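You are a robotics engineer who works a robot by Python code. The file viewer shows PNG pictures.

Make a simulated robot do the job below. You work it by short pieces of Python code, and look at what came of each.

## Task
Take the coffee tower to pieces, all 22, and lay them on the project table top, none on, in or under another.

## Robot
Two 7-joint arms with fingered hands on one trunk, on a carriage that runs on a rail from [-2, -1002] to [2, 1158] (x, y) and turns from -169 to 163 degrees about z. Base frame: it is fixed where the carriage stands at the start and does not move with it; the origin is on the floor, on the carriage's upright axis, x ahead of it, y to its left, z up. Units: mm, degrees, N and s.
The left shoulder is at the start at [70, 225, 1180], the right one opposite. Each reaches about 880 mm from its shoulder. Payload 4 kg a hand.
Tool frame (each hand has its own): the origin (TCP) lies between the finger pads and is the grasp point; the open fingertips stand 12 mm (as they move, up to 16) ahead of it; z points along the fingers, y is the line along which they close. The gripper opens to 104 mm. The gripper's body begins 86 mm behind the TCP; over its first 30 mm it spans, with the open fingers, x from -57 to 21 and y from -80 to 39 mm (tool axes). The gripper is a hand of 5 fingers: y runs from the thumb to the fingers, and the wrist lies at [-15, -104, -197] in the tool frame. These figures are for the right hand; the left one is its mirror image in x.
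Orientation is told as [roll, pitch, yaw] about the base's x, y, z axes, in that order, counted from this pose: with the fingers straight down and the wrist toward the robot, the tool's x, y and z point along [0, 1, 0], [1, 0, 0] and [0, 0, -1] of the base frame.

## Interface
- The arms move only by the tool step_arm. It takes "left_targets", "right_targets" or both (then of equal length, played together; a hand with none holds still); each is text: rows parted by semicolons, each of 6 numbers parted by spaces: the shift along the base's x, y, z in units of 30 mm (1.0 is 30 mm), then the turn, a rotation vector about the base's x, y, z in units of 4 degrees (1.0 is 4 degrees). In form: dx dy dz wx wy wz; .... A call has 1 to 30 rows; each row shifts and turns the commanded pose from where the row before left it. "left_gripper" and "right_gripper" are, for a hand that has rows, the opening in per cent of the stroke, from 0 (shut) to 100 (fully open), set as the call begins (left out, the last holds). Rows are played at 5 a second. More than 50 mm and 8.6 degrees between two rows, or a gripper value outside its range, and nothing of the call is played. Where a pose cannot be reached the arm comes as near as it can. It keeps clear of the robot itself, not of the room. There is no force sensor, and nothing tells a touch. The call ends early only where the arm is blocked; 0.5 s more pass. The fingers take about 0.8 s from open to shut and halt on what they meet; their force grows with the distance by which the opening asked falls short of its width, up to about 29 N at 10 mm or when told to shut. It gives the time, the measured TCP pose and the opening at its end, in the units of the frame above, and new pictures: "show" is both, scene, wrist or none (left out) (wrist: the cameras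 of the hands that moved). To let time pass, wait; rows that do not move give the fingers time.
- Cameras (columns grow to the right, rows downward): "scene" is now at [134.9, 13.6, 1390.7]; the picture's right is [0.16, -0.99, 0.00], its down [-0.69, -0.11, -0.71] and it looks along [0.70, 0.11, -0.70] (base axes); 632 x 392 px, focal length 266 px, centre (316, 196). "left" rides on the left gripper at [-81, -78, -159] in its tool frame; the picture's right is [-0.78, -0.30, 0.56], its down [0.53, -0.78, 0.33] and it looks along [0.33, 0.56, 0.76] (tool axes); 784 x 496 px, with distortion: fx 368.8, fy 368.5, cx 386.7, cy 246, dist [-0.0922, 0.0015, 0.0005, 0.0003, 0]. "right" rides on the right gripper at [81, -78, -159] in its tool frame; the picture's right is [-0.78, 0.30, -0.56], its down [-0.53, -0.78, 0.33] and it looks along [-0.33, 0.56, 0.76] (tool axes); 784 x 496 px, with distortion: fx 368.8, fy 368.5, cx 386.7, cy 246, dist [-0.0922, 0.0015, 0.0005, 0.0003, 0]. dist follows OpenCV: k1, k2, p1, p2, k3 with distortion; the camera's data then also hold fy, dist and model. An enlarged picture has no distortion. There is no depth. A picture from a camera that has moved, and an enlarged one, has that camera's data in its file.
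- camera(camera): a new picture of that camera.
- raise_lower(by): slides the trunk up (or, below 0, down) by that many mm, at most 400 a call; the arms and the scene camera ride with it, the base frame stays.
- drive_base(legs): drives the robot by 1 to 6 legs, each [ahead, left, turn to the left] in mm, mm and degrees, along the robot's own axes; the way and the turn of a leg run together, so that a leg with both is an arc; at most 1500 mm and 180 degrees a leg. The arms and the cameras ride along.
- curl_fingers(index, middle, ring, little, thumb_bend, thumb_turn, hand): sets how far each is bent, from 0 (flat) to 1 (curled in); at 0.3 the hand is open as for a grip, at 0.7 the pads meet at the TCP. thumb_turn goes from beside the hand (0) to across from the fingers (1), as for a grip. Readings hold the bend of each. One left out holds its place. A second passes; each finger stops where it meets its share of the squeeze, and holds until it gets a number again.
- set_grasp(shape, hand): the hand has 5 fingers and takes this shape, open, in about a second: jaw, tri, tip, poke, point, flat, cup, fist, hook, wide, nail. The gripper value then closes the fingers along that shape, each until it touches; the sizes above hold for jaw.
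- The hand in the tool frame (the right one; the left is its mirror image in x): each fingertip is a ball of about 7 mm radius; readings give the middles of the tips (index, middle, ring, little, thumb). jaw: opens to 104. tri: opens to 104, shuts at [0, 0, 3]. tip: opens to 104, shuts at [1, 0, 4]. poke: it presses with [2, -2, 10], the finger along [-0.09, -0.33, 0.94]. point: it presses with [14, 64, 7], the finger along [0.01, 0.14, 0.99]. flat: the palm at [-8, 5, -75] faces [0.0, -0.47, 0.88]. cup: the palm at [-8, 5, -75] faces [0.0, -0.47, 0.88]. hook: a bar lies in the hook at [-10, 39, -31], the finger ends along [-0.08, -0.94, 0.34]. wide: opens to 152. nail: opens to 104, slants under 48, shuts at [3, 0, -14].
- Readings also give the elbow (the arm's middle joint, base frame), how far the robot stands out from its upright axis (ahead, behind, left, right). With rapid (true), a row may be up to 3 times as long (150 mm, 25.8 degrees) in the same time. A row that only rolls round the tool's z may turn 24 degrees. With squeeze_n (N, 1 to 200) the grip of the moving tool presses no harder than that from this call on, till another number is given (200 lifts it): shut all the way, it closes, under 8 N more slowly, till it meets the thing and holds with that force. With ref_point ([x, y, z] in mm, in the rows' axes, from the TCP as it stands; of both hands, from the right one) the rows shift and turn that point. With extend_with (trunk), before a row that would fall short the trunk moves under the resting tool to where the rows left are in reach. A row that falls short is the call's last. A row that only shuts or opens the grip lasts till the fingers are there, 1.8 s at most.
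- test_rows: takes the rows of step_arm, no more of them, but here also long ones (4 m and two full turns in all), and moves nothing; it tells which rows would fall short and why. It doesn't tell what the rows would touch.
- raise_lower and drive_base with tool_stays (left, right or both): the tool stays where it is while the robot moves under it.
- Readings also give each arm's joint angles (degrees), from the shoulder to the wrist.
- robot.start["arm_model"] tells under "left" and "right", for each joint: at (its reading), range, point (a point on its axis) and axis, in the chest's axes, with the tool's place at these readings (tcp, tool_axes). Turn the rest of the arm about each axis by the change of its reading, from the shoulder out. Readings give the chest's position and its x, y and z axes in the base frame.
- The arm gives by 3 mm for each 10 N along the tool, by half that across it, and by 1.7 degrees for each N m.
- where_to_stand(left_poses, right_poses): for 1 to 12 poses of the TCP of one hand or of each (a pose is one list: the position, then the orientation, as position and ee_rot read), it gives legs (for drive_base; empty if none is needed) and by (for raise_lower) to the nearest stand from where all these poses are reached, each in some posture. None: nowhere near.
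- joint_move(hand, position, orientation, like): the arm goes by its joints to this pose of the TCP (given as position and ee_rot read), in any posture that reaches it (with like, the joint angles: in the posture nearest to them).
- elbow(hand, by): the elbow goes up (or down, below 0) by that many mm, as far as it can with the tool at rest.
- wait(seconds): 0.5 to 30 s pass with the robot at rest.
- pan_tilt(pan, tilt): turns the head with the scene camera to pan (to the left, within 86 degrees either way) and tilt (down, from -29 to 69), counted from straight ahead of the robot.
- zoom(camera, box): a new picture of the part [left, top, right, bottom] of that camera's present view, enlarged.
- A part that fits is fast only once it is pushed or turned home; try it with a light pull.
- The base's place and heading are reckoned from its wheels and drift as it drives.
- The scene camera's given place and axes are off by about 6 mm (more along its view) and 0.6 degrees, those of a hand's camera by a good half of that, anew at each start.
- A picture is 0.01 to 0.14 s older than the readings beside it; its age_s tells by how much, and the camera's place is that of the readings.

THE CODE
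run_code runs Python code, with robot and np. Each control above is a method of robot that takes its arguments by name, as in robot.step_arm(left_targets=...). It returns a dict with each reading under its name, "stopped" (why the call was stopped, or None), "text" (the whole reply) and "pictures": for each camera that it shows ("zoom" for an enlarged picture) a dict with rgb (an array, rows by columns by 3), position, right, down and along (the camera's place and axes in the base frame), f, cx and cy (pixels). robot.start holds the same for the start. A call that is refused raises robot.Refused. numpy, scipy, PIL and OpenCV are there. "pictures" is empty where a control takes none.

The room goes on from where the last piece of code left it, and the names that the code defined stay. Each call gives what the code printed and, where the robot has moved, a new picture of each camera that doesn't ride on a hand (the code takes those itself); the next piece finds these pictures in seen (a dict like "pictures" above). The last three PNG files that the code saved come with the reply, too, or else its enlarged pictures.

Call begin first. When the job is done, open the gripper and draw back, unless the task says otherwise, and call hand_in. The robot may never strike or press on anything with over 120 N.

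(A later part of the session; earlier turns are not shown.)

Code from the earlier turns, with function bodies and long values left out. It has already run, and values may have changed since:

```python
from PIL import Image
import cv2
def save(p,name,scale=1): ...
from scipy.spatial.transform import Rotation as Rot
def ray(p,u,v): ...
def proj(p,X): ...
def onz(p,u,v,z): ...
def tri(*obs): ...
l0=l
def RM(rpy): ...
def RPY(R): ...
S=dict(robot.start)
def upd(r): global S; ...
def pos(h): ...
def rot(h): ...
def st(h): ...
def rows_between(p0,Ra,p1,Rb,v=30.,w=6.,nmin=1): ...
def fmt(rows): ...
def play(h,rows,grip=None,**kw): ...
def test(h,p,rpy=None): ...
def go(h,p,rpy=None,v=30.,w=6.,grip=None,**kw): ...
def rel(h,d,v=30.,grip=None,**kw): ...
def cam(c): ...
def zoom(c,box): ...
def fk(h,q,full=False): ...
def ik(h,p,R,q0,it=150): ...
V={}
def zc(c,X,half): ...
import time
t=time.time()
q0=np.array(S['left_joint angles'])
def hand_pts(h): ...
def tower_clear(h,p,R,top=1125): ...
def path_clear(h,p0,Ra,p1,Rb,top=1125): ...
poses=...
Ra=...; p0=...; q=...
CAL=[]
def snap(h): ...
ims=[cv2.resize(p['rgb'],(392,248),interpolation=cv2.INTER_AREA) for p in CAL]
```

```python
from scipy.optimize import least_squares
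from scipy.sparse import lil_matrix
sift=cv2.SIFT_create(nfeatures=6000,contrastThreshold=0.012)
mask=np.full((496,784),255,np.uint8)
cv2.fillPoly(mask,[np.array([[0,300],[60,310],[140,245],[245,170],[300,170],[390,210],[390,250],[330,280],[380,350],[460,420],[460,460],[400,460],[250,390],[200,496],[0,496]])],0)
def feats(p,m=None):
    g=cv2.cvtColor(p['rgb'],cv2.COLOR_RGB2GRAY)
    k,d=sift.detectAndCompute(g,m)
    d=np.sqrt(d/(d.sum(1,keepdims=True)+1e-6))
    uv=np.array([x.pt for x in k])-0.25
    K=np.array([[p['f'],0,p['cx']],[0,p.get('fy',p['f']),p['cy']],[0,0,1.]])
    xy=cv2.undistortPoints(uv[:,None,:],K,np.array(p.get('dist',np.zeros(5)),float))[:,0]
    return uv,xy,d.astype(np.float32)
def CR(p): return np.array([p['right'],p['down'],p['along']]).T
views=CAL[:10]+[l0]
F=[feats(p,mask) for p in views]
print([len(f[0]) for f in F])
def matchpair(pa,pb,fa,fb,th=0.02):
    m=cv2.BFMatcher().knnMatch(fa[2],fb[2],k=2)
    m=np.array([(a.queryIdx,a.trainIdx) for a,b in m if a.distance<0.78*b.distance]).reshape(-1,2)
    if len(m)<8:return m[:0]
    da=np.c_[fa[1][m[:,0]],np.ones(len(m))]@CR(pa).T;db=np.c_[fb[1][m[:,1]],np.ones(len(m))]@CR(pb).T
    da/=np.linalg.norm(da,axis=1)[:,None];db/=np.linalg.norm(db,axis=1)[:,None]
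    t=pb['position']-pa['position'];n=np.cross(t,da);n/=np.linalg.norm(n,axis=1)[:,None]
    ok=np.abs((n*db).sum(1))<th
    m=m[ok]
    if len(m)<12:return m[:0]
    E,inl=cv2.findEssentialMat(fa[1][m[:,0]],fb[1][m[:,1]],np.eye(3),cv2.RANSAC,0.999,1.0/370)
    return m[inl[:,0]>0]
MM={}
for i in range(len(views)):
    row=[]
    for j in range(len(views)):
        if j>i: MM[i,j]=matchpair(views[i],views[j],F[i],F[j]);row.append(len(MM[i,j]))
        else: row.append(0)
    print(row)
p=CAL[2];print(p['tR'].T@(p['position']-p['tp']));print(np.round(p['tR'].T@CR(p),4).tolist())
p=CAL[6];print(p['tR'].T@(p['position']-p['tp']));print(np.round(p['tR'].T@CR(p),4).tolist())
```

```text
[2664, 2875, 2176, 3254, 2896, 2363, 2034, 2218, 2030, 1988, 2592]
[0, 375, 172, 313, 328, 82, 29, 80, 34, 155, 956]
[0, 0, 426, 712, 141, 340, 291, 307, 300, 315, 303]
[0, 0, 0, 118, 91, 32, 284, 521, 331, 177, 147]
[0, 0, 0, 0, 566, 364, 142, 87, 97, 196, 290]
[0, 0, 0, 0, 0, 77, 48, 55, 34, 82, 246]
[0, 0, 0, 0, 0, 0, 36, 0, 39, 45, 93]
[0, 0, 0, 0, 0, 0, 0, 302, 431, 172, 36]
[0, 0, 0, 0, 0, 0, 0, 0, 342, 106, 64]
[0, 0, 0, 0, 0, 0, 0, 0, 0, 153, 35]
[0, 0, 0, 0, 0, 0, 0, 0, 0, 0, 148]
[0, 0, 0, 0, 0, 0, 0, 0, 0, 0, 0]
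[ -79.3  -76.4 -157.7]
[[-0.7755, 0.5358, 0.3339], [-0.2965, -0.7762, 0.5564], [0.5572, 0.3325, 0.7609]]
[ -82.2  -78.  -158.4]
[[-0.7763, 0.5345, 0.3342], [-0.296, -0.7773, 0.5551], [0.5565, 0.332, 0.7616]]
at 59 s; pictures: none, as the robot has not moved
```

```python
def build_tracks(MM,minlen=3):
    par={}
    def find(a):
        while par.setdefault(a,a)!=a: par[a]=par[par[a]];a=par[a]
        return a
    for (i,j),m in MM.items():
        for a,b in m: par[find((i,a))]=find((j,b))
    T={}
    for k in list(par): T.setdefault(find(k),[]).append(k)
    return [t for t in T.values() if len(t)>=minlen and len({i for i,_ in t})==len(t)]
TR=build_tracks(MM,3);print(len(TR))
def solve_pts(C,Rm,ci,pi,xy,n):
    d=np.einsum('nij,nj->ni',Rm[ci],np.c_[xy,np.ones(len(xy))]);d/=np.linalg.norm(d,axis=1)[:,None]
    M=np.eye(3)-d[:,:,None]*d[:,None,:]
    A=np.zeros((n,3,3));b=np.zeros((n,3));np.add.at(A,pi,M);np.add.at(b,pi,np.einsum('nij,nj->ni',M,C[ci]))
    X=np.linalg.solve(A+1e-9*np.eye(3),b[...,None])[...,0]
    for _ in range(2):
        w=1/np.sum((X[pi]-C[ci])**2,1)*1e6
        A=np.zeros((n,3,3));b=np.zeros((n,3));np.add.at(A,pi,M*w[:,None,None]);np.add.at(b,pi,np.einsum('nij,nj->ni',M,C[ci])*w[:,None])
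        X=np.linalg.solve(A+1e-12*np.eye(3),b[...,None])[...,0]
    return X
def orth(R):
    u,s,vt=np.linalg.svd(R);return u@vt
def run_ba(views,F,TR,group,ng,sp=0.7,sr=0.08,init=None,keep=None):
    ci=np.array([i for t in TR for i,_ in t]);pi=np.array([k for k,t in enumerate(TR) for _ in t]);xy=np.array([F[i][1][a] for t in TR for i,a in t])
    C0=np.array([p['position'] for p in views]);Rm0=np.array([orth(CR(p)) for p in views]);nv=len(views);fs=np.array([p['f'] for p in views])
    def cams(x):
        g=x[:6*ng].reshape(ng,6)[group];d=x[6*ng:].reshape(nv,6)
        C=C0+np.einsum('nij,nj->ni',Rm0,g[:,:3])+d[:,:3]
        Rm=Rot.from_rotvec(d[:,3:],degrees=True).as_matrix()@Rm0@Rot.from_rotvec(g[:,3:],degrees=True).as_matrix()
        return C,Rm
    def rp(x):
        C,Rm=cams(x);X=solve_pts(C,Rm,ci,pi,xy,len(TR))
        Y=np.einsum('nji,nj->ni',Rm[ci],X[pi]-C[ci])
        return (Y[:,:2]/Y[:,2:]-xy)*fs[ci][:,None],X,Y
    def res(x):
        e=rp(x)[0].ravel()/0.5
        e=np.sign(e)*np.sqrt(2*np.log1p(e*e/2))*0.6
        return np.r_[e,(x[:6*ng].reshape(ng,6)/[4,4,4,.4,.4,.4]).ravel(),(x[6*ng:].reshape(nv,6)/[sp,sp,sp,sr,sr,sr]).ravel()]
    o=least_squares(res,np.zeros(6*ng+6*nv) if init is None else init,method='lm',max_nfev=3000,diff_step=None)
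    e,X,Y=rp(o.x)
    err=np.zeros(len(TR));np.maximum.at(err,pi,np.linalg.norm(e,axis=1))
    cov=np.linalg.inv(o.jac.T@o.jac)
    return o.x,X,err,cams(o.x),np.sqrt(np.diag(cov))
t=time.time()
x,X,err,(Cc,Rc),sd=run_ba(views,F,TR,np.zeros(len(views),int),1)
print(time.time()-t,np.median(err))
TR2=[t for t,e in zip(TR,err) if e<1.2]
x,X,err,(Cc,Rc),sd=run_ba(views,F,TR2,np.zeros(len(views),int),1,init=x)
np.set_printoptions(precision=2)
print(len(TR2),np.median(err));print(x[:6],sd[:6]);print(x[6:].reshape(-1,6))
```

```text
1611
13.68184757232666 0.308614942324203
1525 0.29522379400177506
[ 0.34  0.14  0.12  0.05 -0.03 -0.14] [0.98 0.65 1.01 0.07 0.05 0.07]
[[ 0.78  0.3   1.64 -0.04  0.01 -0.01]
 [ 0.45  0.84 -0.31  0.05 -0.08 -0.02]
 [ 0.18  0.14 -0.18  0.06  0.01 -0.05]
 [ 0.41  0.04 -0.36  0.05  0.03 -0.06]
 [-0.43 -0.23 -0.01 -0.06 -0.02  0.07]
 [-0.28 -0.57 -0.26 -0.03  0.    0.02]
 [-0.07 -0.69 -0.47 -0.03  0.01  0.07]
 [-0.3  -0.1  -0.38 -0.03  0.06 -0.  ]
 [-0.19  0.27  0.75  0.01  0.02  0.05]
 [-0.16  0.01  0.32  0.02 -0.03 -0.07]
 [-0.39 -0.01 -0.73 -0.   -0.06 -0.03]]
at 59 s; pictures: none, as the robot has not moved
```

```python
HE={'left':x[:6].copy(),'right':np.zeros(6),'scene':np.zeros(6)}
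def fix(p,c,C=None,Rm=None):
    q=dict(p);R=orth(CR(p));g=HE[c]
    if C is None:
        C=p['position']+R@g[:3];Rm=R@Rot.from_rotvec(g[3:],degrees=True).as_matrix()
    q['position']=C;q['right'],q['down'],q['along']=Rm.T
    return q
VC=[fix(p,'left',Cc[i],Rc[i]) for i,p in enumerate(views)]
for p,(P,e) in zip(CAL,poses):
    print(p['tR'].T@(p['position']-p['tp']),p['tp']-P, p['position']-RM(e)@np.array([-81,-78,-159])-P)
def crop(p,X,half,sc):
    u,v=proj(p,X);u0,v0=int(u-half),int(v-half)
    im=Image.fromarray(p['rgb']).crop((u0,v0,u0+2*half,v0+2*half)).resize((2*half*sc,2*half*sc),Image.BICUBIC)
    return im,(u0,v0)
for n,i in zip('abc',(1,5,8)):
    im,o=crop(VC[i],[628,4,930 if i!=8 else 900],150,4);im.save(n+'.png');print(i,o)
```

```text
[ -81.64  -78.44 -157.01] [ 0.6 -1.7 -0.4] [-0.8 -2.2 -2.8]
[ -82.38  -77.59 -158.86] [0.3 1.3 0. ] [-0.77  0.42 -0.4 ]
[ -79.35  -76.35 -157.74] [-2.1  0.5  2.6] [-0.51 -1.84  1.6 ]
[ -80.16  -78.56 -158.8 ] [ 0.2 -2.7 -1.8] [-0.2  -1.36 -2.  ]
[ -81.48  -77.35 -158.84] [ 0.8  1.8 -0.1] [ 1.49  1.39 -0.4 ]
[ -80.64  -78.79 -158.82] [-0.8 -1.3 -0.7] [-1.3  -0.19 -1.33]
[ -82.17  -77.98 -158.44] [2.6 1.3 0.2] [1.87 0.25 0.1 ]
[ -81.7   -77.73 -158.41] [-2.5  0.   0.4] [-3.6  -1.39  0.51]
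[ -81.58  -77.93 -156.83] [-0.7 -1.7 -2.7] [-0.81 -2.84 -4.64]
[ -82.3   -78.55 -157.81] [2.3 2.5 2.1] [0.35 2.45 0.5 ]
[ -82.05  -77.12 -158.5 ] [-1.7 -0.9 -0.9] [-0.65 -1.79 -1.4 ]
1 (348, 46)
5 (416, 128)
8 (237, 12)
at 59 s; pictures: a.png, b.png, c.png
```

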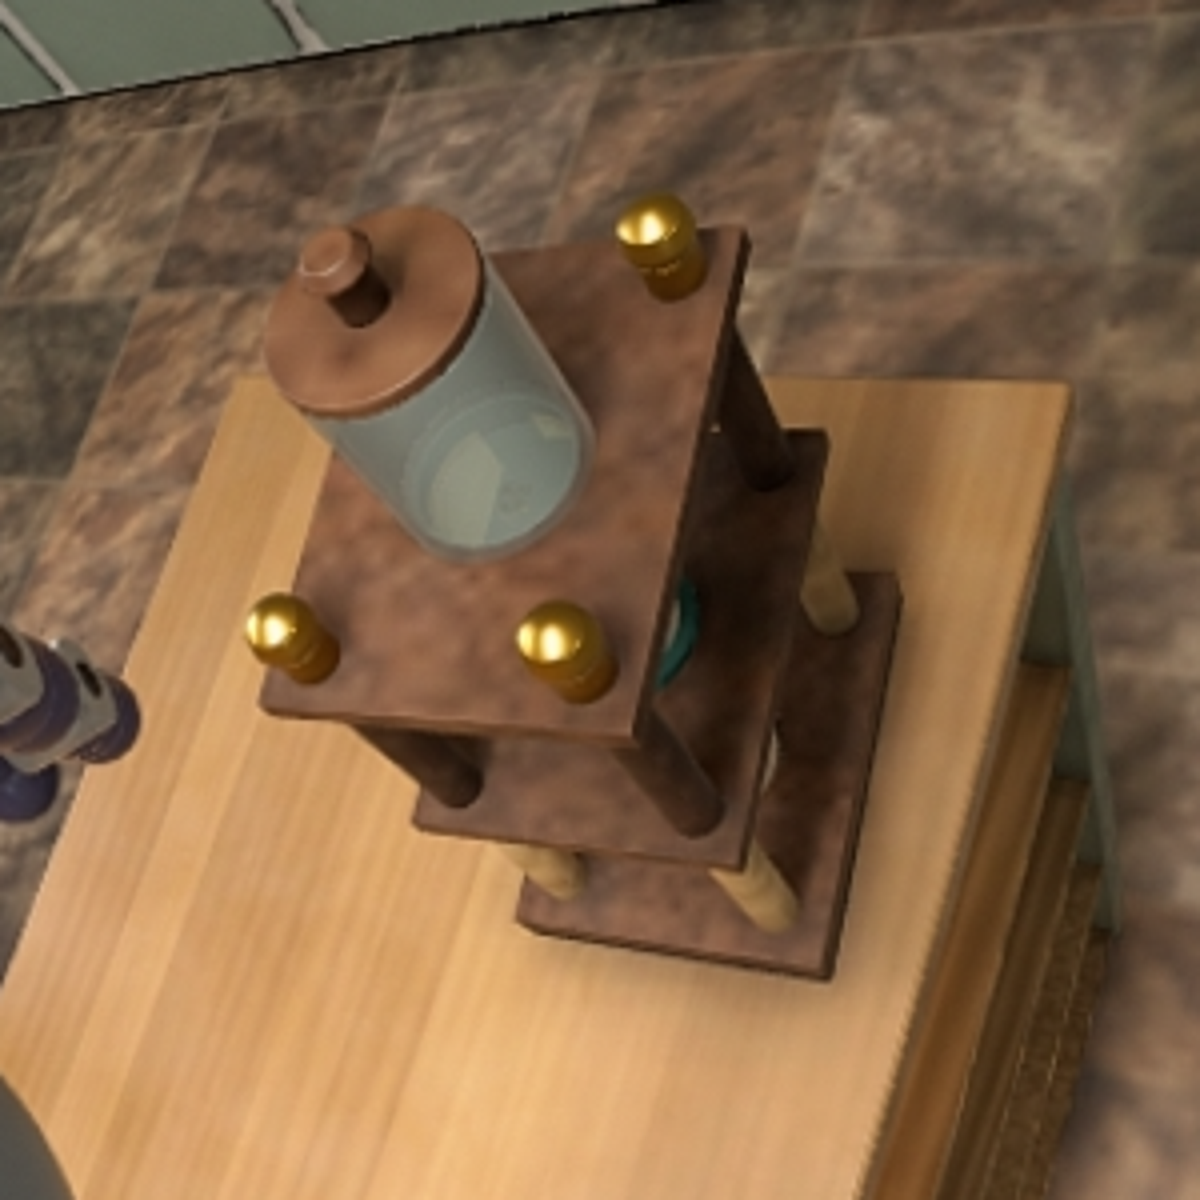

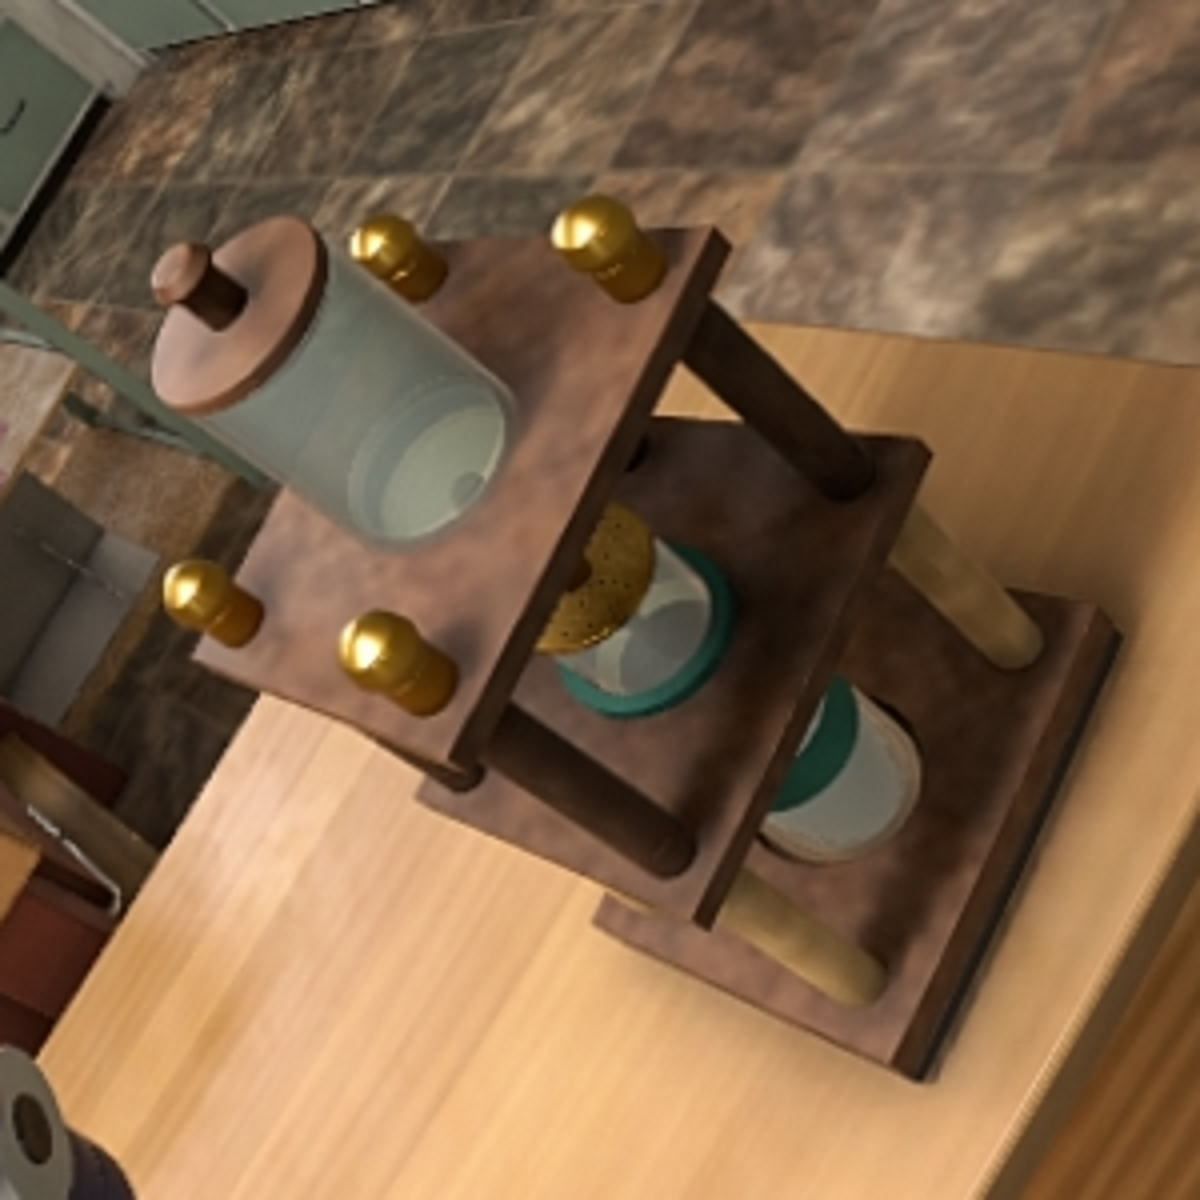

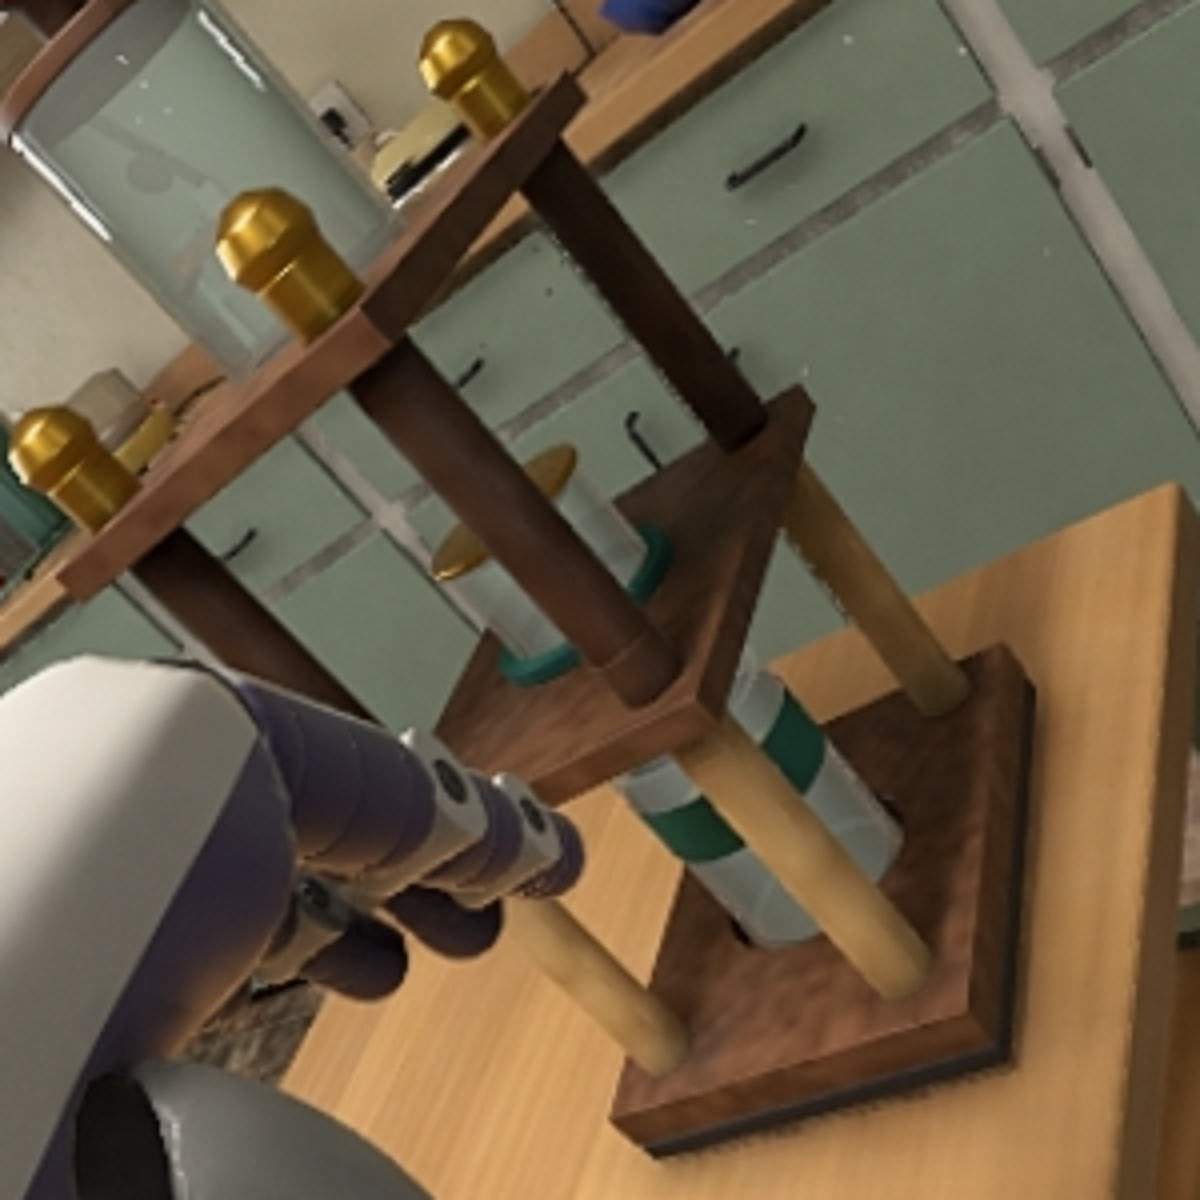

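```python
O={1:(348,46),5:(416,128),8:(237,12)}
def ob(i,u,v): return (VC[i],O[i][0]+u/4-0.5,O[i][1]+v/4-0.5)
D={'tFR':[(1,742,229),(5,714,227),(8,568,71)],'tFL':[(1,632,735),(5,448,758),(8,358,308)],'tBL':[(1,261,704),(5,192,657),(8,58,576)],
'tFRb':[(5,733,246),(8,587,98)],
'mFR':[(1,826,431),(5,917,437),(8,801,384)],'mFL':[(1,742,866),(5,694,918),(8,694,698)],'mBL':[(1,414,822),(5,414,797)],'mFRb':[(5,932,456),(8,816,408)],'mFLb':[(5,711,930),(8,719,721)],
'bFR':[(1,896,574),(5,1095,602),(8,1002,645)],'bFL':[(1,824,976),(5,890,1063),(8,967,1013)],'bBL':[(1,515,916),(5,592,921),(8,611,1117)],
'tabFR':[(1,1066,383),(8,1176,484)],'knob':[(1,326,256),(5,172,271)]}
PT={}
for k,o in D.items():
    X,e=tri(*[ob(*a) for a in o]);PT[k]=X;print(k,X,e)
for a in 'tmb':
    u=PT[a+'FL']-PT[a+'FR'];v=PT[a+'BL']-PT[a+'FL'];print(a,np.linalg.norm(u),np.linalg.norm(v),(PT[a+'FR']+PT[a+'BL'])/2,np.degrees(np.arctan2(-u[0],u[1])),np.degrees(np.arctan2(v[1],v[0])))
```

```text
tFR [ 585.51  -81.63 1005.82] [0.45 0.44 0.36]
tFL [ 573.12   72.93 1006.34] [0.1  0.12 0.03]
tBL [ 687.77   81.37 1006.19] [0.33 1.03 0.73]
tFRb [585.63 -81.9  997.3 ] [0.05 0.05]
mFR [585.3  -81.87 897.96] [0.5  0.99 0.52]
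mFL [572.53  72.78 898.27] [0.86 0.56 0.7 ]
mBL [685.3   81.88 901.77] [0. 0.]
mFRb [585.41 -81.11 889.22] [0.24 0.24]
mFLb [572.44  72.51 890.04] [0.02 0.02]
bFR [582.42 -86.38 785.34] [1.15 1.02 0.52]
bFL [567.78  77.65 786.68] [1.53 1.5  0.39]
bBL [691.67  84.84 786.28] [0.45 0.57 0.53]
tabFR [ 541.29 -194.24  756.26] [0.31 0.31]
knob [ 636.71    1.49 1108.73] [0.26 0.26]
t 155.06317441901464 114.95902379114968 [ 636.64   -0.13 1006.  ] 4.583752494978843 4.208529970822509
m 155.17327319462055 113.18788878921465 [635.3    0.01 899.86] 4.720187879300047 4.616042135786726
b 164.68428032202482 124.1019241078027 [637.05  -0.77 785.81] 5.10041473249706 3.320227193038
at 59 s; pictures: none, as the robot has not moved
```

```python
TC=np.array([636.5,0.0]);TY=4.5
def T(a,b,z):
    c,s=np.cos(np.radians(TY)),np.sin(np.radians(TY));return np.array([TC[0]+a*c-b*s,TC[1]+a*s+b*c,z])
obs=[('s_lo_a',277,502,T(-57.5,77.5,1006.2)),('s_lo_a',901,490,T(-57.5,-77.5,1006.2)),
('s_lo_b',289,281,T(-57.5,77.5,898.5)),('s_lo_b',889,256,T(-57.5,-77.5,898.5)),('s_lo_b',287,695,T(-62,82.3,786)),('s_lo_b',900,659,T(-62,-82.3,786)),('s_lo_b',323,458,T(62,82.3,786)),
('s_l2_a',105,128,T(-57.5,77.5,1006.2)),('s_l2_a',1077,129,T(-57.5,-77.5,1006.2)),('s_l2_b',118,271,T(-57.5,77.5,898.5)),('s_l2_b',1075,255,T(-57.5,-77.5,898.5)),
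('s_l2_c',102,469,T(-62,82.3,786)),('s_l2_c',1104,432,T(-62,-82.3,786)),('s_l2_c',170,233,T(62,82.3,786))]
def res(g):
    HE['scene']=g[:6]
    return np.r_[np.concatenate([(proj(fix(V[k],'scene'),X+(g[6:9] if 'lo' in k else -g[6:9]))-(np.array([u,v])/1.8-.5))/1.5 for k,u,v,X in obs]),g[:6]/[6,6,9,.6,.6,.6],g[6:9]/0.5]
o=least_squares(res,np.zeros(9));print(o.x,np.abs(o.fun).max());res(o.x)
def onax(k,u,v,c):
    p=fix(V[k],'scene');o_,d=ray(p,u/1.8-.5,v/1.8-.5);n=np.r_[np.array(c[:2])-o_[:2],0];n/=np.linalg.norm(n)
    t=(np.r_[c[:2],0]-o_)@n/(d@n);X=o_+t*d
    return np.array([(X-np.r_[c[:2],0])@np.array([-n[1],n[0],0]),X[2]])
for nm,k,pts in [('knob top','s_lo_a',[(548,88),(597,88)]),('knob wide','s_lo_a',[(537,106),(609,106)]),('knob neck','s_lo_a',[(549,124),(599,124)]),('lid top','s_lo_a',[(465,169),(682,169)]),('lid bot','s_lo_a',[(466,191),(682,191)]),('lid plug','s_lo_a',[(481,208),(668,208)]),('tank bot','s_lo_a',[(471,461),(686,461)]),
 ('spigot','s_l2_a',[(443,232),(707,232)]),('spigot2','s_l2_a',[(460,255),(700,255)]),('nozzle','s_l2_a',[(542,257),(607,257)]),('nozzle tip','s_l2_a',[(565,334),(586,334)]),('shower knob','s_l2_a',[(541,467),(611,467)]),('shower','s_l2_a',[(437,550),(718,550)]),('shower bot','s_l2_a',[(437,565),(718,565)]),('filter knob','s_l2_a',[(542,608),(612,608)]),('filter knob b','s_l2_a',[(542,684),(612,684)]),
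 ('cup','s_l2_b',[(446,100),(708,100)]),('collar top','s_l2_b',[(415,198),(739,198)]),('collar bot','s_l2_b',[(415,226),(739,226)]),('cup bot','s_l2_b',[(450,330),(710,330)]),('carafe top','s_l2_b',[(423,446),(737,446)]),('band','s_l2_b',[(423,515),(739,515)]),('band b','s_l2_b',[(425,632),(739,632)]),('recess','s_l2_c',[(405,326),(762,326)]),('carafe bot','s_l2_c',[(428,360),(738,360)])]:
    a,b=[onax(k,u,v,TC) for u,v in pts];print('%-14s dia %.1f off %.1f z %.1f'%(nm,a[0]-b[0],(a[0]+b[0])/2,(a[1]+b[1])/2))
for nm,k,pts,c in [('FL fin top','s_lo_a',[(332,371),(356,371)],T(-42.5,62.5,0)),('FL fin wide','s_lo_a',[(301,409),(386,409)],T(-42.5,62.5,0)),('FL fin neck','s_lo_a',[(308,433),(380,433)],T(-42.5,62.5,0)),('FL fin bot','s_lo_a',[(310,488),(381,488)],T(-42.5,62.5,0)),('FR fin bot','s_lo_a',[(791,478),(862,478)],T(-42.5,-62.5,0)),('BR fin bot','s_lo_a',[(740,440),(798,440)],T(42.5,-62.5,0)),
 ('FL up','s_l2_b',[(168,175),(276,175)],T(-42.5,62.5,0)),('FL up bot','s_l2_b',[(169,257),(277,257)],T(-42.5,62.5,0)),('FL low','s_l2_c',[(181,418),(287,418)],T(-42.5,62.5,0)),('FR low','s_l2_c',[(907,393),(1013,393)],T(-42.5,-62.5,0)),
 ('wood bot','s_l2_c',[(103,557)]*2,T(-62,82.3,0)),('black bot','s_l2_c',[(105,607)]*2,T(-62,82.3,0)),('plate','s_l2_a',[(106,189)]*2,T(-57.5,77.5,0))]:
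    a,b=[onax(k,u,v,c) for u,v in pts];print('%-14s dia %.1f off %.1f z %.1f'%(nm,a[0]-b[0],(a[0]+b[0])/2,(a[1]+b[1])/2))
for nm,os_ in [('FL',[(1,560,642),(5,380,650),(8,264,236)]),('FR',[(1,654,232),(5,593,234),(8,458,56)]),('BL',[(1,283,628),(5,197,594),(8,52,446)])]:
    X,e=tri(*[ob(*a) for a in os_]);d=X[:2]-TC;c,s=np.cos(np.radians(TY)),np.sin(np.radians(TY));print(nm,X,e,d@[c,s],d@[-s,c])
```

```text
[ 5.1  -3.13 12.18 -0.47 -0.33  0.47  0.03  0.1  -0.12] 1.3536476929668124
knob top       dia 13.3 off 0.3 z 1109.6
knob wide      dia 19.6 off 0.2 z 1104.8
knob neck      dia 13.7 off 0.0 z 1100.0
lid top        dia 59.5 off 0.3 z 1087.9
lid bot        dia 59.4 off 0.2 z 1082.0
lid plug       dia 51.5 off 0.1 z 1077.3
tank bot       dia 60.5 off -0.3 z 1007.0
spigot         dia 48.0 off -0.3 z 995.1
spigot2        dia 43.6 off -1.2 z 990.9
nozzle         dia 11.8 off -0.2 z 990.6
nozzle tip     dia 3.8 off -0.2 z 976.6
shower knob    dia 12.8 off -0.1 z 952.4
shower         dia 51.5 off -0.3 z 937.2
shower bot     dia 51.5 off -0.2 z 934.5
filter knob    dia 12.8 off -0.1 z 926.6
filter knob b  dia 12.9 off 0.0 z 912.6
cup            dia 48.1 off -0.0 z 920.9
collar top     dia 59.6 off 0.1 z 902.9
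collar bot     dia 59.6 off 0.2 z 897.7
cup bot        dia 48.0 off -0.2 z 878.4
carafe top     dia 58.1 off -0.0 z 856.8
band           dia 58.6 off -0.1 z 843.8
band b         dia 58.3 off -0.1 z 821.8
recess         dia 66.6 off -0.1 z 785.1
carafe bot     dia 57.9 off 0.1 z 778.6
FL fin top     dia 6.0 off -1.0 z 1036.9
FL fin wide    dia 21.2 off -0.6 z 1027.3
FL fin neck    dia 18.0 off -0.5 z 1021.2
FL fin bot     dia 17.9 off -0.5 z 1007.1
FR fin bot     dia 18.2 off 0.7 z 1007.2
BR fin bot     dia 17.8 off 0.3 z 1006.6
FL up          dia 17.7 off -0.6 z 912.2
FL up bot      dia 17.8 off -0.5 z 898.5
FL low         dia 17.7 off -0.4 z 786.3
FR low         dia 18.1 off 0.5 z 786.1
wood bot       dia 0.0 off -0.2 z 771.8
black bot      dia 0.0 off -0.4 z 763.5
plate          dia 0.0 off 0.2 z 997.0
FL [ 589.75   58.63 1027.48] [0.27 0.27 0.05] -42.007544304330175 62.119275662496875
FR [ 599.74  -64.79 1027.38] [0.5  0.32 0.74] -41.72933639212413 -61.70332255464018
BL [ 673.27   65.04 1027.34] [0.52 0.44 0.15] 41.7572210396838 61.95975707477661
at 59 s; pictures: none, as the robot has not moved
```

```python
np.set_printoptions(precision=1)
CMD={h:[pos(h),rot(h)] for h in('left','right')}
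def play(h,rows,grip=None,**kw):
    for i in range(0,len(rows),30):
        a={h+'_targets':fmt(rows[i:i+30])}
        if grip is not None and i==0: a[h+'_gripper']=float(grip)
        r=upd(robot.step_arm(**a,**kw))
        for w in rows[i:i+30]:
            CMD[h][0]=CMD[h][0]+np.array(w[:3])*30;CMD[h][1]=Rot.from_rotvec(np.array(w[3:])*4,degrees=True).as_matrix()@CMD[h][1]
        if r.get('stopped'):
            print(r['text'][:600]);CMD[h]=[pos(h),rot(h)];break
    return r
def blend(h,k=0.3):
    CMD[h][0]=CMD[h][0]+k*(pos(h)-CMD[h][0])
    CMD[h][1]=Rot.from_rotvec(k*Rot.from_matrix(rot(h)@CMD[h][1].T).as_rotvec()).as_matrix()@CMD[h][1]
def go(h,p,rpy=None,v=30.,w=6.,grip=None,free=True,**kw):
    Rb=CMD[h][1] if rpy is None else (RM(rpy) if np.ndim(rpy)==1 else rpy)
    r=play(h,rows_between(CMD[h][0],CMD[h][1],p,Rb,v,w),grip,**kw)
    if free: blend(h)
    return r
def grip(h,g,**kw): return play(h,[np.zeros(6)],g,**kw)
def tips(h): return np.array(S[h+'_fingertips'])
def wtips(h): return tips(h)@rot(h).T+pos(h)
go('left',[560,250,1050],[0,0,-60]);st('left')
ims=[]
for sh in ['jaw','tri','tip','nail','wide']:
    upd(robot.set_grasp(shape=sh,hand='left'))
    for g in [100,70,45,25,10]:
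        grip('left',g);print(sh,g,S['left_finger_gap'],tips('left').tolist())
        if g==25: ims.append(zc('scene',pos('left')+[0,0,40],55)['rgb'])
ims.append(np.zeros_like(ims[0]))
save(np.vstack([np.hstack(ims[i:i+2]) for i in range(0,6,2)]),'a.png')
```

```text
left p [ 560.3  247.7 1051.9] rpy [  0.2   0.1 -60.2] gap 103.5 J [ 96.4  61.6 -97.6  97.3 110.6 -54.6 -30.8] chest [   0.2   -0.9 1244.8]
jaw 100 103.5 [[-6.2, 58.0, 2.6], [11.0, 58.7, 3.8], [27.6, 60.2, 0.2], [42.7, 57.1, -19.3], [0.2, -59.6, 2.3]]
jaw 70 71.5 [[-5.7, 43.1, 3.9], [10.6, 43.0, 3.8], [26.8, 43.9, 0.1], [42.0, 44.2, -12.8], [0.1, -44.4, 3.3]]
jaw 45 45.2 [[-6.0, 30.4, 4.7], [11.5, 30.1, 4.2], [27.6, 30.3, 0.5], [42.6, 33.1, -11.8], [-0.1, -29.9, 3.2]]
jaw 25 25.1 [[-5.8, 20.9, 4.3], [10.8, 19.5, 4.4], [26.8, 20.4, -0.3], [42.9, 22.7, -11.7], [-0.3, -19.4, 3.4]]
jaw 10 10.6 [[-5.9, 10.1, 3.1], [11.0, 11.8, 4.1], [26.6, 13.3, 0.1], [41.6, 14.6, -12.7], [0.3, -9.7, 2.0]]
tri 100 98.8 [[-9.2, 58.4, 2.7], [9.5, 59.4, 3.6], [24.2, -7.2, -54.1], [35.4, -8.4, -61.5], [-0.5, -58.9, 2.6]]
tri 70 73.0 [[-8.9, 42.4, 4.2], [8.4, 43.1, 4.0], [25.4, -6.5, -54.8], [36.1, -8.7, -61.8], [-0.5, -43.6, 3.2]]
tri 45 46.1 [[-8.8, 31.5, 5.0], [8.8, 31.4, 4.1], [25.4, -6.5, -54.8], [37.1, -8.0, -61.6], [-0.6, -31.9, 3.4]]
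tri 25 23.8 [[-8.3, 18.1, 4.2], [9.2, 18.4, 2.8], [24.5, -7.2, -56.0], [35.1, -7.6, -61.9], [-1.4, -16.8, 1.7]]
tri 10 10.6 [[-7.9, 7.7, 2.9], [9.3, 7.9, 1.7], [24.8, -7.3, -59.1], [36.6, -8.1, -64.5], [-0.8, -1.9, -1.3]]
tip 100 102.9 [[0.1, 57.6, 3.1], [8.4, -4.1, -46.8], [24.9, -6.9, -54.9], [36.4, -7.9, -62.1], [0.0, -60.0, 2.2]]
tip 70 74.1 [[0.6, 42.7, 4.1], [8.4, -4.1, -46.8], [25.3, -6.7, -56.1], [37.7, -7.2, -62.6], [-1.4, -45.8, 3.2]]
tip 45 44.2 [[-0.4, 30.7, 4.0], [8.4, -4.1, -46.8], [25.3, -6.7, -56.1], [36.0, -7.7, -61.8], [-0.3, -31.7, 2.7]]
tip 25 21.9 [[-1.0, 18.7, 3.9], [8.4, -4.1, -46.8], [25.3, -6.7, -56.1], [36.0, -7.7, -61.8], [0.0, -19.5, 2.7]]
tip 10 8.7 [[-0.5, 12.6, 3.1], [8.4, -4.1, -46.8], [25.3, -6.7, -55.4], [36.0, -7.7, -61.8], [0.1, -12.6, 2.7]]
nail 100 98.9 [[-0.3, 57.9, 1.8], [8.4, -4.1, -46.8], [25.3, -6.7, -55.4], [36.9, -8.0, -61.9], [-0.4, -60.3, 2.0]]
nail 70 72.2 [[-0.1, 42.8, 4.4], [9.0, -3.9, -47.5], [25.0, -6.5, -56.1], [36.1, -8.2, -61.7], [0.5, -42.2, 2.8]]
nail 45 47.4 [[-0.9, 29.5, -14.3], [8.7, -5.0, -46.4], [25.6, -7.0, -55.3], [36.9, -8.0, -61.3], [-0.9, -30.8, -14.2]]
nail 25 24.3 [[-2.6, 17.4, -15.2], [8.7, -3.8, -47.8], [25.6, -7.4, -56.4], [35.5, -7.5, -62.3], [-1.5, -19.0, -16.1]]
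nail 10 10.5 [[-2.9, 12.0, -14.2], [8.8, -3.9, -47.2], [25.0, -6.9, -54.4], [35.5, -7.5, -62.3], [-2.5, -13.1, -15.3]]
wide 100 151.6 [[-5.8, 82.7, -14.1], [11.4, 83.4, -13.0], [26.6, 82.9, -16.7], [46.2, 77.8, -38.2], [-1.5, -82.5, -15.3]]
wide 70 109.2 [[-5.7, 57.7, 3.2], [10.8, 59.3, 3.8], [27.1, 60.9, -0.2], [42.0, 55.3, -18.3], [-0.2, -59.9, 1.8]]
wide 45 65.8 [[-6.5, 41.8, 4.5], [11.8, 40.9, 4.0], [28.0, 42.5, -0.5], [42.4, 42.0, -12.3], [0.7, -40.8, 3.5]]
wide 25 34.7 [[-6.0, 24.7, 3.9], [11.3, 25.3, 4.0], [26.8, 26.6, 0.3], [43.2, 27.5, -11.7], [-0.1, -24.7, 2.8]]
wide 10 13.5 [[-6.3, 10.1, 3.1], [11.1, 13.5, 3.6], [28.2, 15.0, 0.1], [41.4, 17.0, -11.4], [-0.8, -5.5, 0.4]]
at 95 s; pictures: scene, a.png
```

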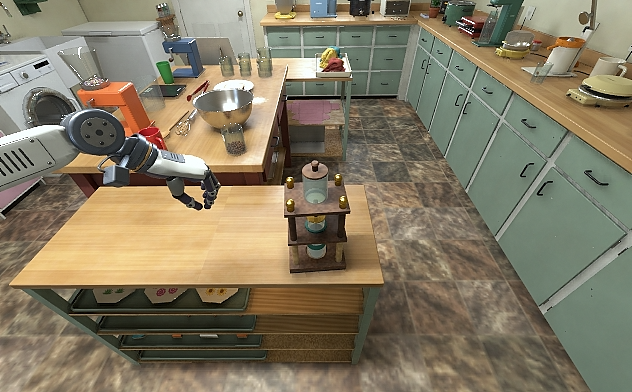

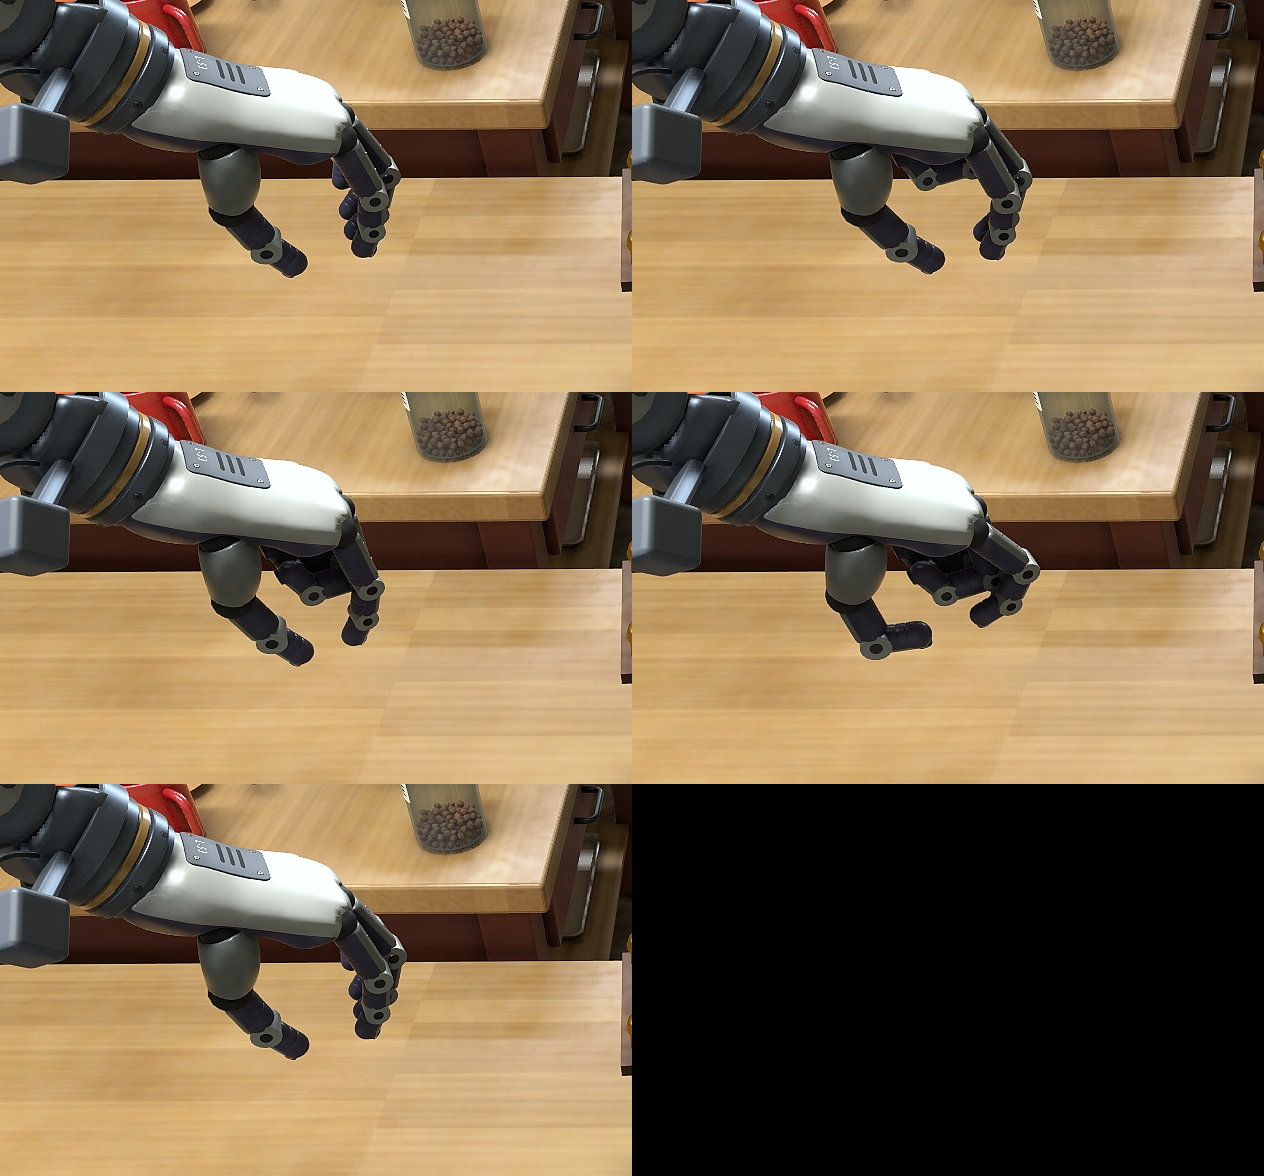

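```python
# plane sweep of the wood grain between calibrated views
def warp(p,z,xr,yr,res=1.0):
    xs=np.arange(xr[1],xr[0],-res);ys=np.arange(yr[1],yr[0],-res)
    G=np.stack(np.meshgrid(xs,ys,indexing='ij'),-1);G=np.dstack([G,np.full(G.shape[:2],z)])
    uv=proj(p,G.reshape(-1,3)).reshape(G.shape[0],G.shape[1],2).astype(np.float32)
    return cv2.remap(p['rgb'],uv[...,0],uv[...,1],cv2.INTER_CUBIC)
def hp(im):
    g=im.astype(float).sum(2);g=cv2.GaussianBlur(g,(0,0),1)-cv2.GaussianBlur(g,(0,0),6);return (g-g.mean())/g.std()
V10=fix(CAL[10],'left')
for (a,b,xr,yr) in [(VC[0],VC[9],(560,700),(130,230)),(VC[1],VC[9],(560,700),(130,230)),(VC[0],V10,(650,850),(150,300)),(VC[10],V10,(650,850),(150,300)),(VC[8],VC[9],(550,650),(110,200))]:
    zs=np.arange(750,770,0.5);sc=[(hp(warp(a,z,xr,yr))*hp(warp(b,z,xr,yr))).mean() for z in zs];print(zs[np.argmax(sc)],max(sc))
sc=fix(cam('scene'),'scene')
im=warp(sc,760,(450,1050),(-300,1000));im=im.copy()
for xx in range(500,1050,100): cv2.line(im,(0,1050-xx),(1300,1050-xx),(0,0,255),1);cv2.putText(im,str(xx),(2,1048-xx),0,0.4,(255,255,255))
for yy in range(-200,1000,100): cv2.line(im,(1000-yy,0),(1000-yy,600),(0,0,255),1);cv2.putText(im,str(yy),(1002-yy,595),0,0.4,(255,255,255))
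save(im,'a.png')
```

```text
759.0 0.8402150406673322
759.0 0.8872276639926079
757.5 0.9364727573224919
756.0 0.9455579317025212
759.5 0.3203966754878876
at 95 s; pictures: a.png
```

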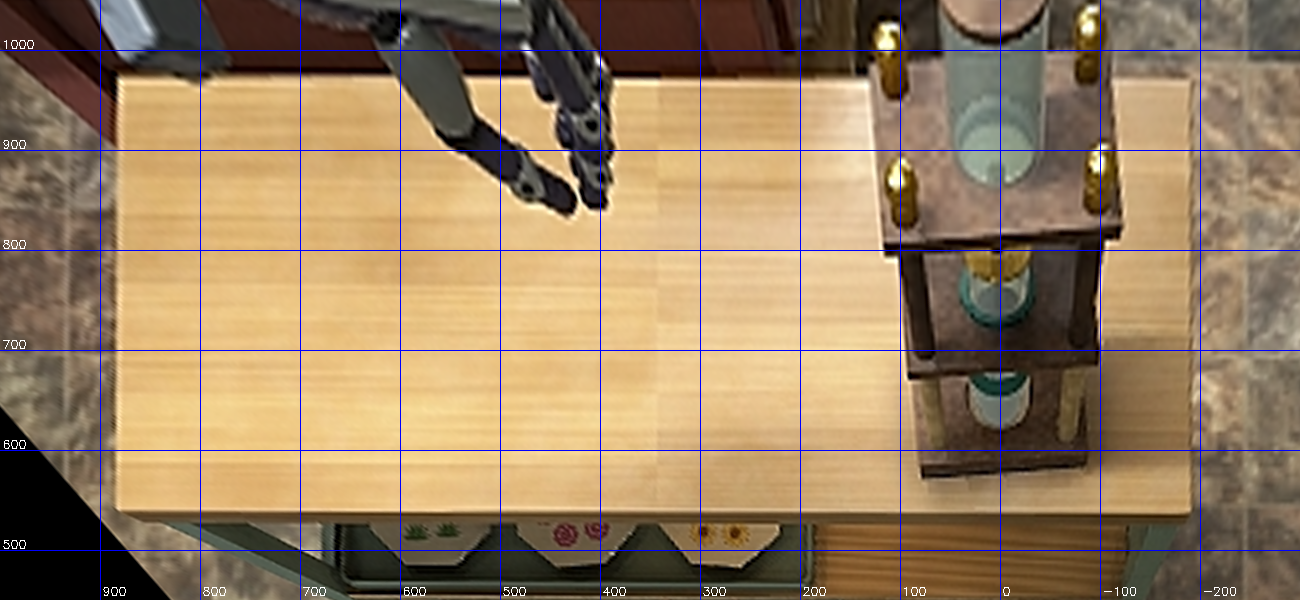

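```python
ZT=759.5
def lift(by,**kw):
    r=upd(robot.raise_lower(by=by,**kw))
    for h in CMD:
        if kw.get('tool_stays') not in (h,'both'): CMD[h]=[pos(h),rot(h)]
    return r
def circ(c,r,z,n=40):
    a=np.linspace(0,2*np.pi,n);return np.c_[c[0]+r*np.cos(a),c[1]+r*np.sin(a),np.full(n,z)]
def over(p,curves=(),pts=(),sc=1.0):
    im=cv2.resize(p['rgb'],None,fx=sc,fy=sc,interpolation=cv2.INTER_CUBIC)
    for C in curves:
        uv=(proj(p,C)+.5)*sc-.5
        for w in uv: cv2.circle(im,(int(round(w[0])),int(round(w[1]))),1,(0,255,255),-1)
    for X in pts:
        w=(proj(p,X)+.5)*sc-.5;cv2.drawMarker(im,(int(round(w[0])),int(round(w[1]))),(255,0,0),cv2.MARKER_CROSS,9,1)
    return im
def zv(c,X,mm):
    p=cam(c);d=np.linalg.norm(np.array(X)-p['position']);half=p['f']*mm/d
    u,v=proj(p,X);H,W=p['rgb'].shape[:2];hw=half*W/H
    u=np.clip(u,hw,W-hw) if hw<W/2 else W/2;v=np.clip(v,half,H-half) if half<H/2 else H/2
    return fix(zoom(c,[max(0,u-hw),max(0,v-half),min(W,u+hw),min(H,v+half)]),c)
LAST={}
def look(X,curves=(),mm=60,name='a.png',h='left',marks=True):
    a=zv(h,X,mm);b=zv('scene',X,mm);LAST['h']=a;LAST['s']=b
    pts=wtips(h) if marks else ()
    A=over(a,curves,pts);B=over(b,curves,pts,496/392)
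    save(np.hstack([A,B]),name)
upd(robot.set_grasp(shape='tri',hand='left'))
go('left',[560,230,1170],[0,0,-35],grip=42)
lift(-125,tool_stays='left');st('left');st('right')
upd(robot.pan_tilt(pan=5,tilt=35))
go('left',[*TC,1170]);go('left',[*TC,1128],v=15);st('left')
look([*TC,1105],[circ(TC,30,1088),circ(TC,6.6,1109.6,12)])
```

```text
left p [ 559.4  231.2 1173.6] rpy [  0.1  -0.1 -35. ] gap 43.8 J [122.4  53.6 -91.7  91.8 106.5 -76.5   6.9] chest [   0.2    0.7 1120.2]
right p [ 379.4 -479.2 1166. ] rpy [ -0.2 -19.9 -20. ] gap 103.4 J [ 108.5  103.7  -60.8  128.4 -102.9   87.4 -140.5] chest [   0.2    0.7 1120.2]
left p [ 636.     2.2 1127.7] rpy [  0.1   0.  -34.9] gap 43.8 J [115.6  19.9 -94.8  74.3  98.7 -65.6  22.2] chest [  -0.1    0.2 1120.2]
Traceback (most recent call last):
  File "code18", line 34, in <module>
    look([*TC,1105],[circ(TC,30,1088),circ(TC,6.6,1109.6,12)])
    ~~~~^^^^^^^^^^^^^^^^^^^^^^^^^^^^^^^^^^^^^^^^^^^^^^^^^^^^^^
  File "code18", line 28, in look
    save(np.hstack([A,B]),name)
         ~~~~~~~~~^^^^^^^
ValueError: all the input array dimensions except for the concatenation axis must match exactly, but along dimension 0, the array at index 0 has size 501 and the array at index 1 has size 496
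at 104 s; pictures: scene, 127_zoom.png, 129_zoom.png
```

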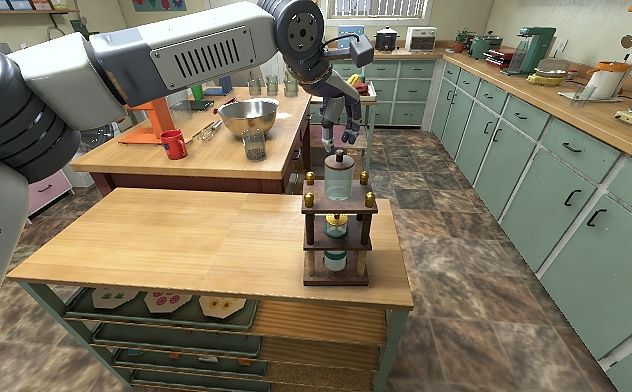

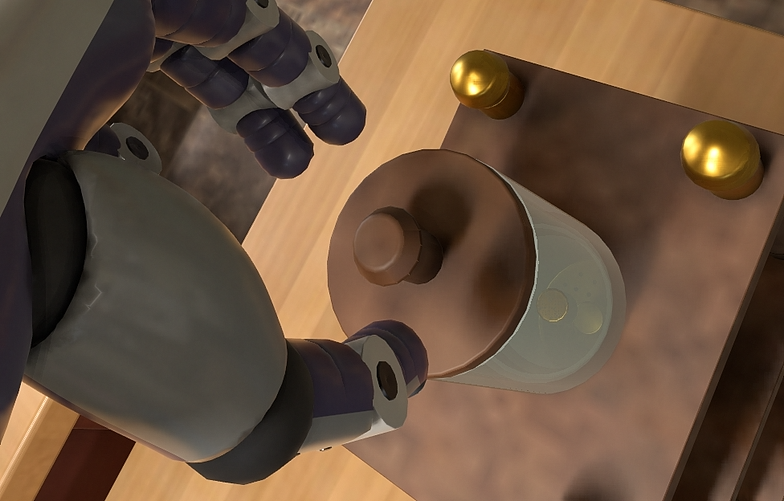

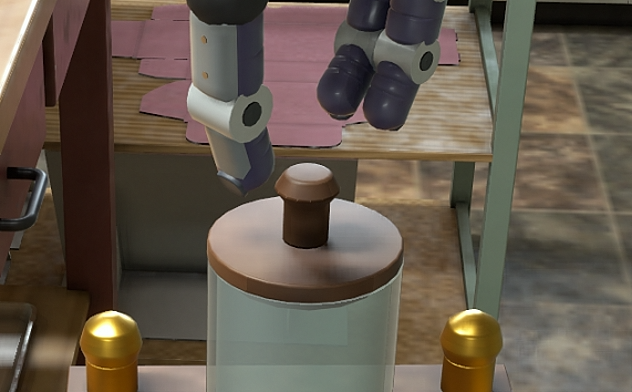

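```python
def hcat(ims):
    H=max(i.shape[0] for i in ims);return np.hstack([np.pad(i,((0,H-i.shape[0]),(0,0),(0,0))) for i in ims])
def vcat(ims):
    W=max(i.shape[1] for i in ims);return np.vstack([np.pad(i,((0,0),(0,W-i.shape[1]),(0,0))) for i in ims])
def look(X,curves=(),mm=60,name='a.png',h='left',marks=True):
    a=zv(h,X,mm);b=zv('scene',X,mm);LAST['h']=a;LAST['s']=b
    pts=wtips(h) if marks else ()
    im=hcat([over(a,curves,pts),over(b,curves,pts,496/392)])
    if name: save(im,name)
    return im
FIN={k:T(a,b,0)[:2] for k,(a,b) in dict(FL=(-42,62),FR=(-42,-62),BL=(42,62),BR=(42,-62)).items()}
look([*TC,1105],[circ(TC,30,1088),circ(TC,6.6,1109.6,12)]+[circ(c,10.6,1027.3,16) for c in FIN.values()]);print(CMD['left'][0],pos('left'),tips('left'))
```

```text
[ 636.4    0.7 1127.9] [ 636.     2.2 1127.7] [[ -7.5  28.3   4.1]
 [  8.5  28.    4.5]
 [ 25.3  -7.1 -55.5]
 [ 36.5  -8.2 -62.5]
 [ -0.1 -28.9   3.7]]
at 104 s; pictures: a.png
```

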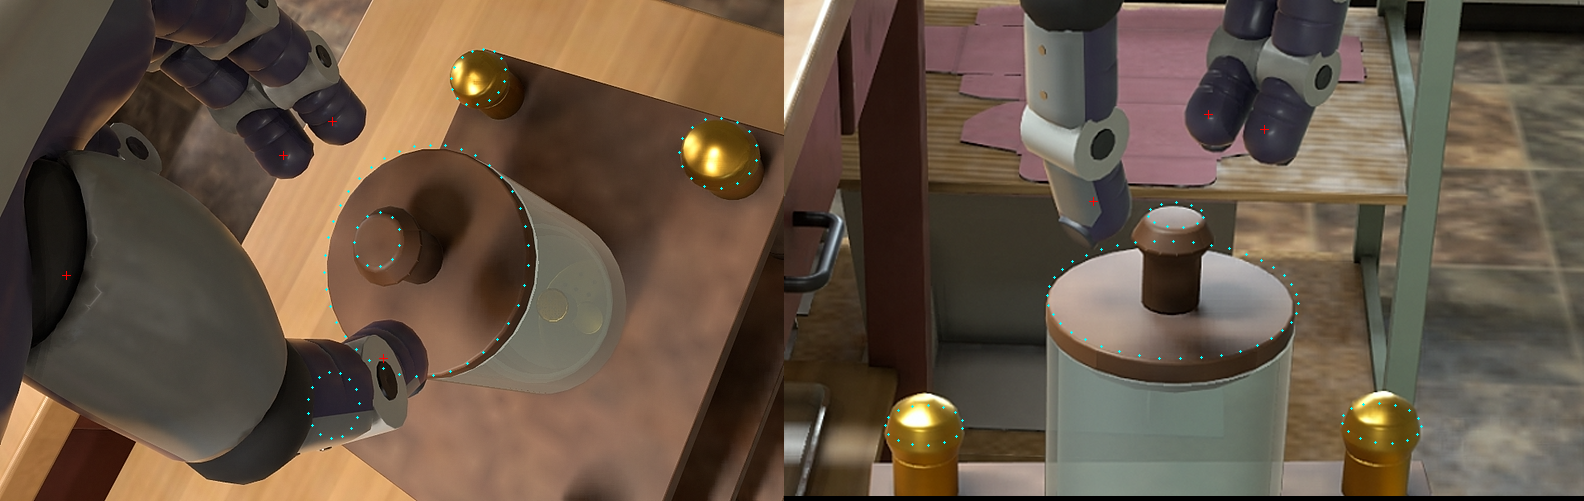

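```python
go('left',[*TC,1101.5],v=10)
grip('left',0,squeeze_n=10);print(S['left_finger_gap'],tips('left'));st('left')
go('left',[*TC,1111.5],v=4,free=False);st('left')
look([*TC,1085],mm=70);print(S['left_finger_gap'],tips('left'))
```

```text
9.3 [[ -8.4   8.1   4.2]
 [ 10.7   6.8   3. ]
 [ 24.6  -6.6 -59.9]
 [ 35.8  -6.5 -67.7]
 [  0.5 -13.2   1.9]]
left p [ 637.6    0.2 1101.6] rpy [  0.1  -0.1 -35. ] gap 9.3 J [114.4  20.4 -96.9  76.4  97.6 -62.6  23.7] chest [  -0.3    0.2 1120.7]
left p [ 636.4   -0.1 1113.2] rpy [  0.1  -0.1 -35. ] gap 7.7 J [115.   20.  -96.1  75.6  98.2 -63.7  23.2] chest [  -0.3    0.1 1120.7]
7.7 [[ -9.3   8.5   4.5]
 [ 10.7   6.8   3. ]
 [ 25.2  -5.3 -64.5]
 [ 37.1  -6.3 -69.9]
 [  0.5 -13.2   1.9]]
at 108 s; pictures: scene, a.png
```

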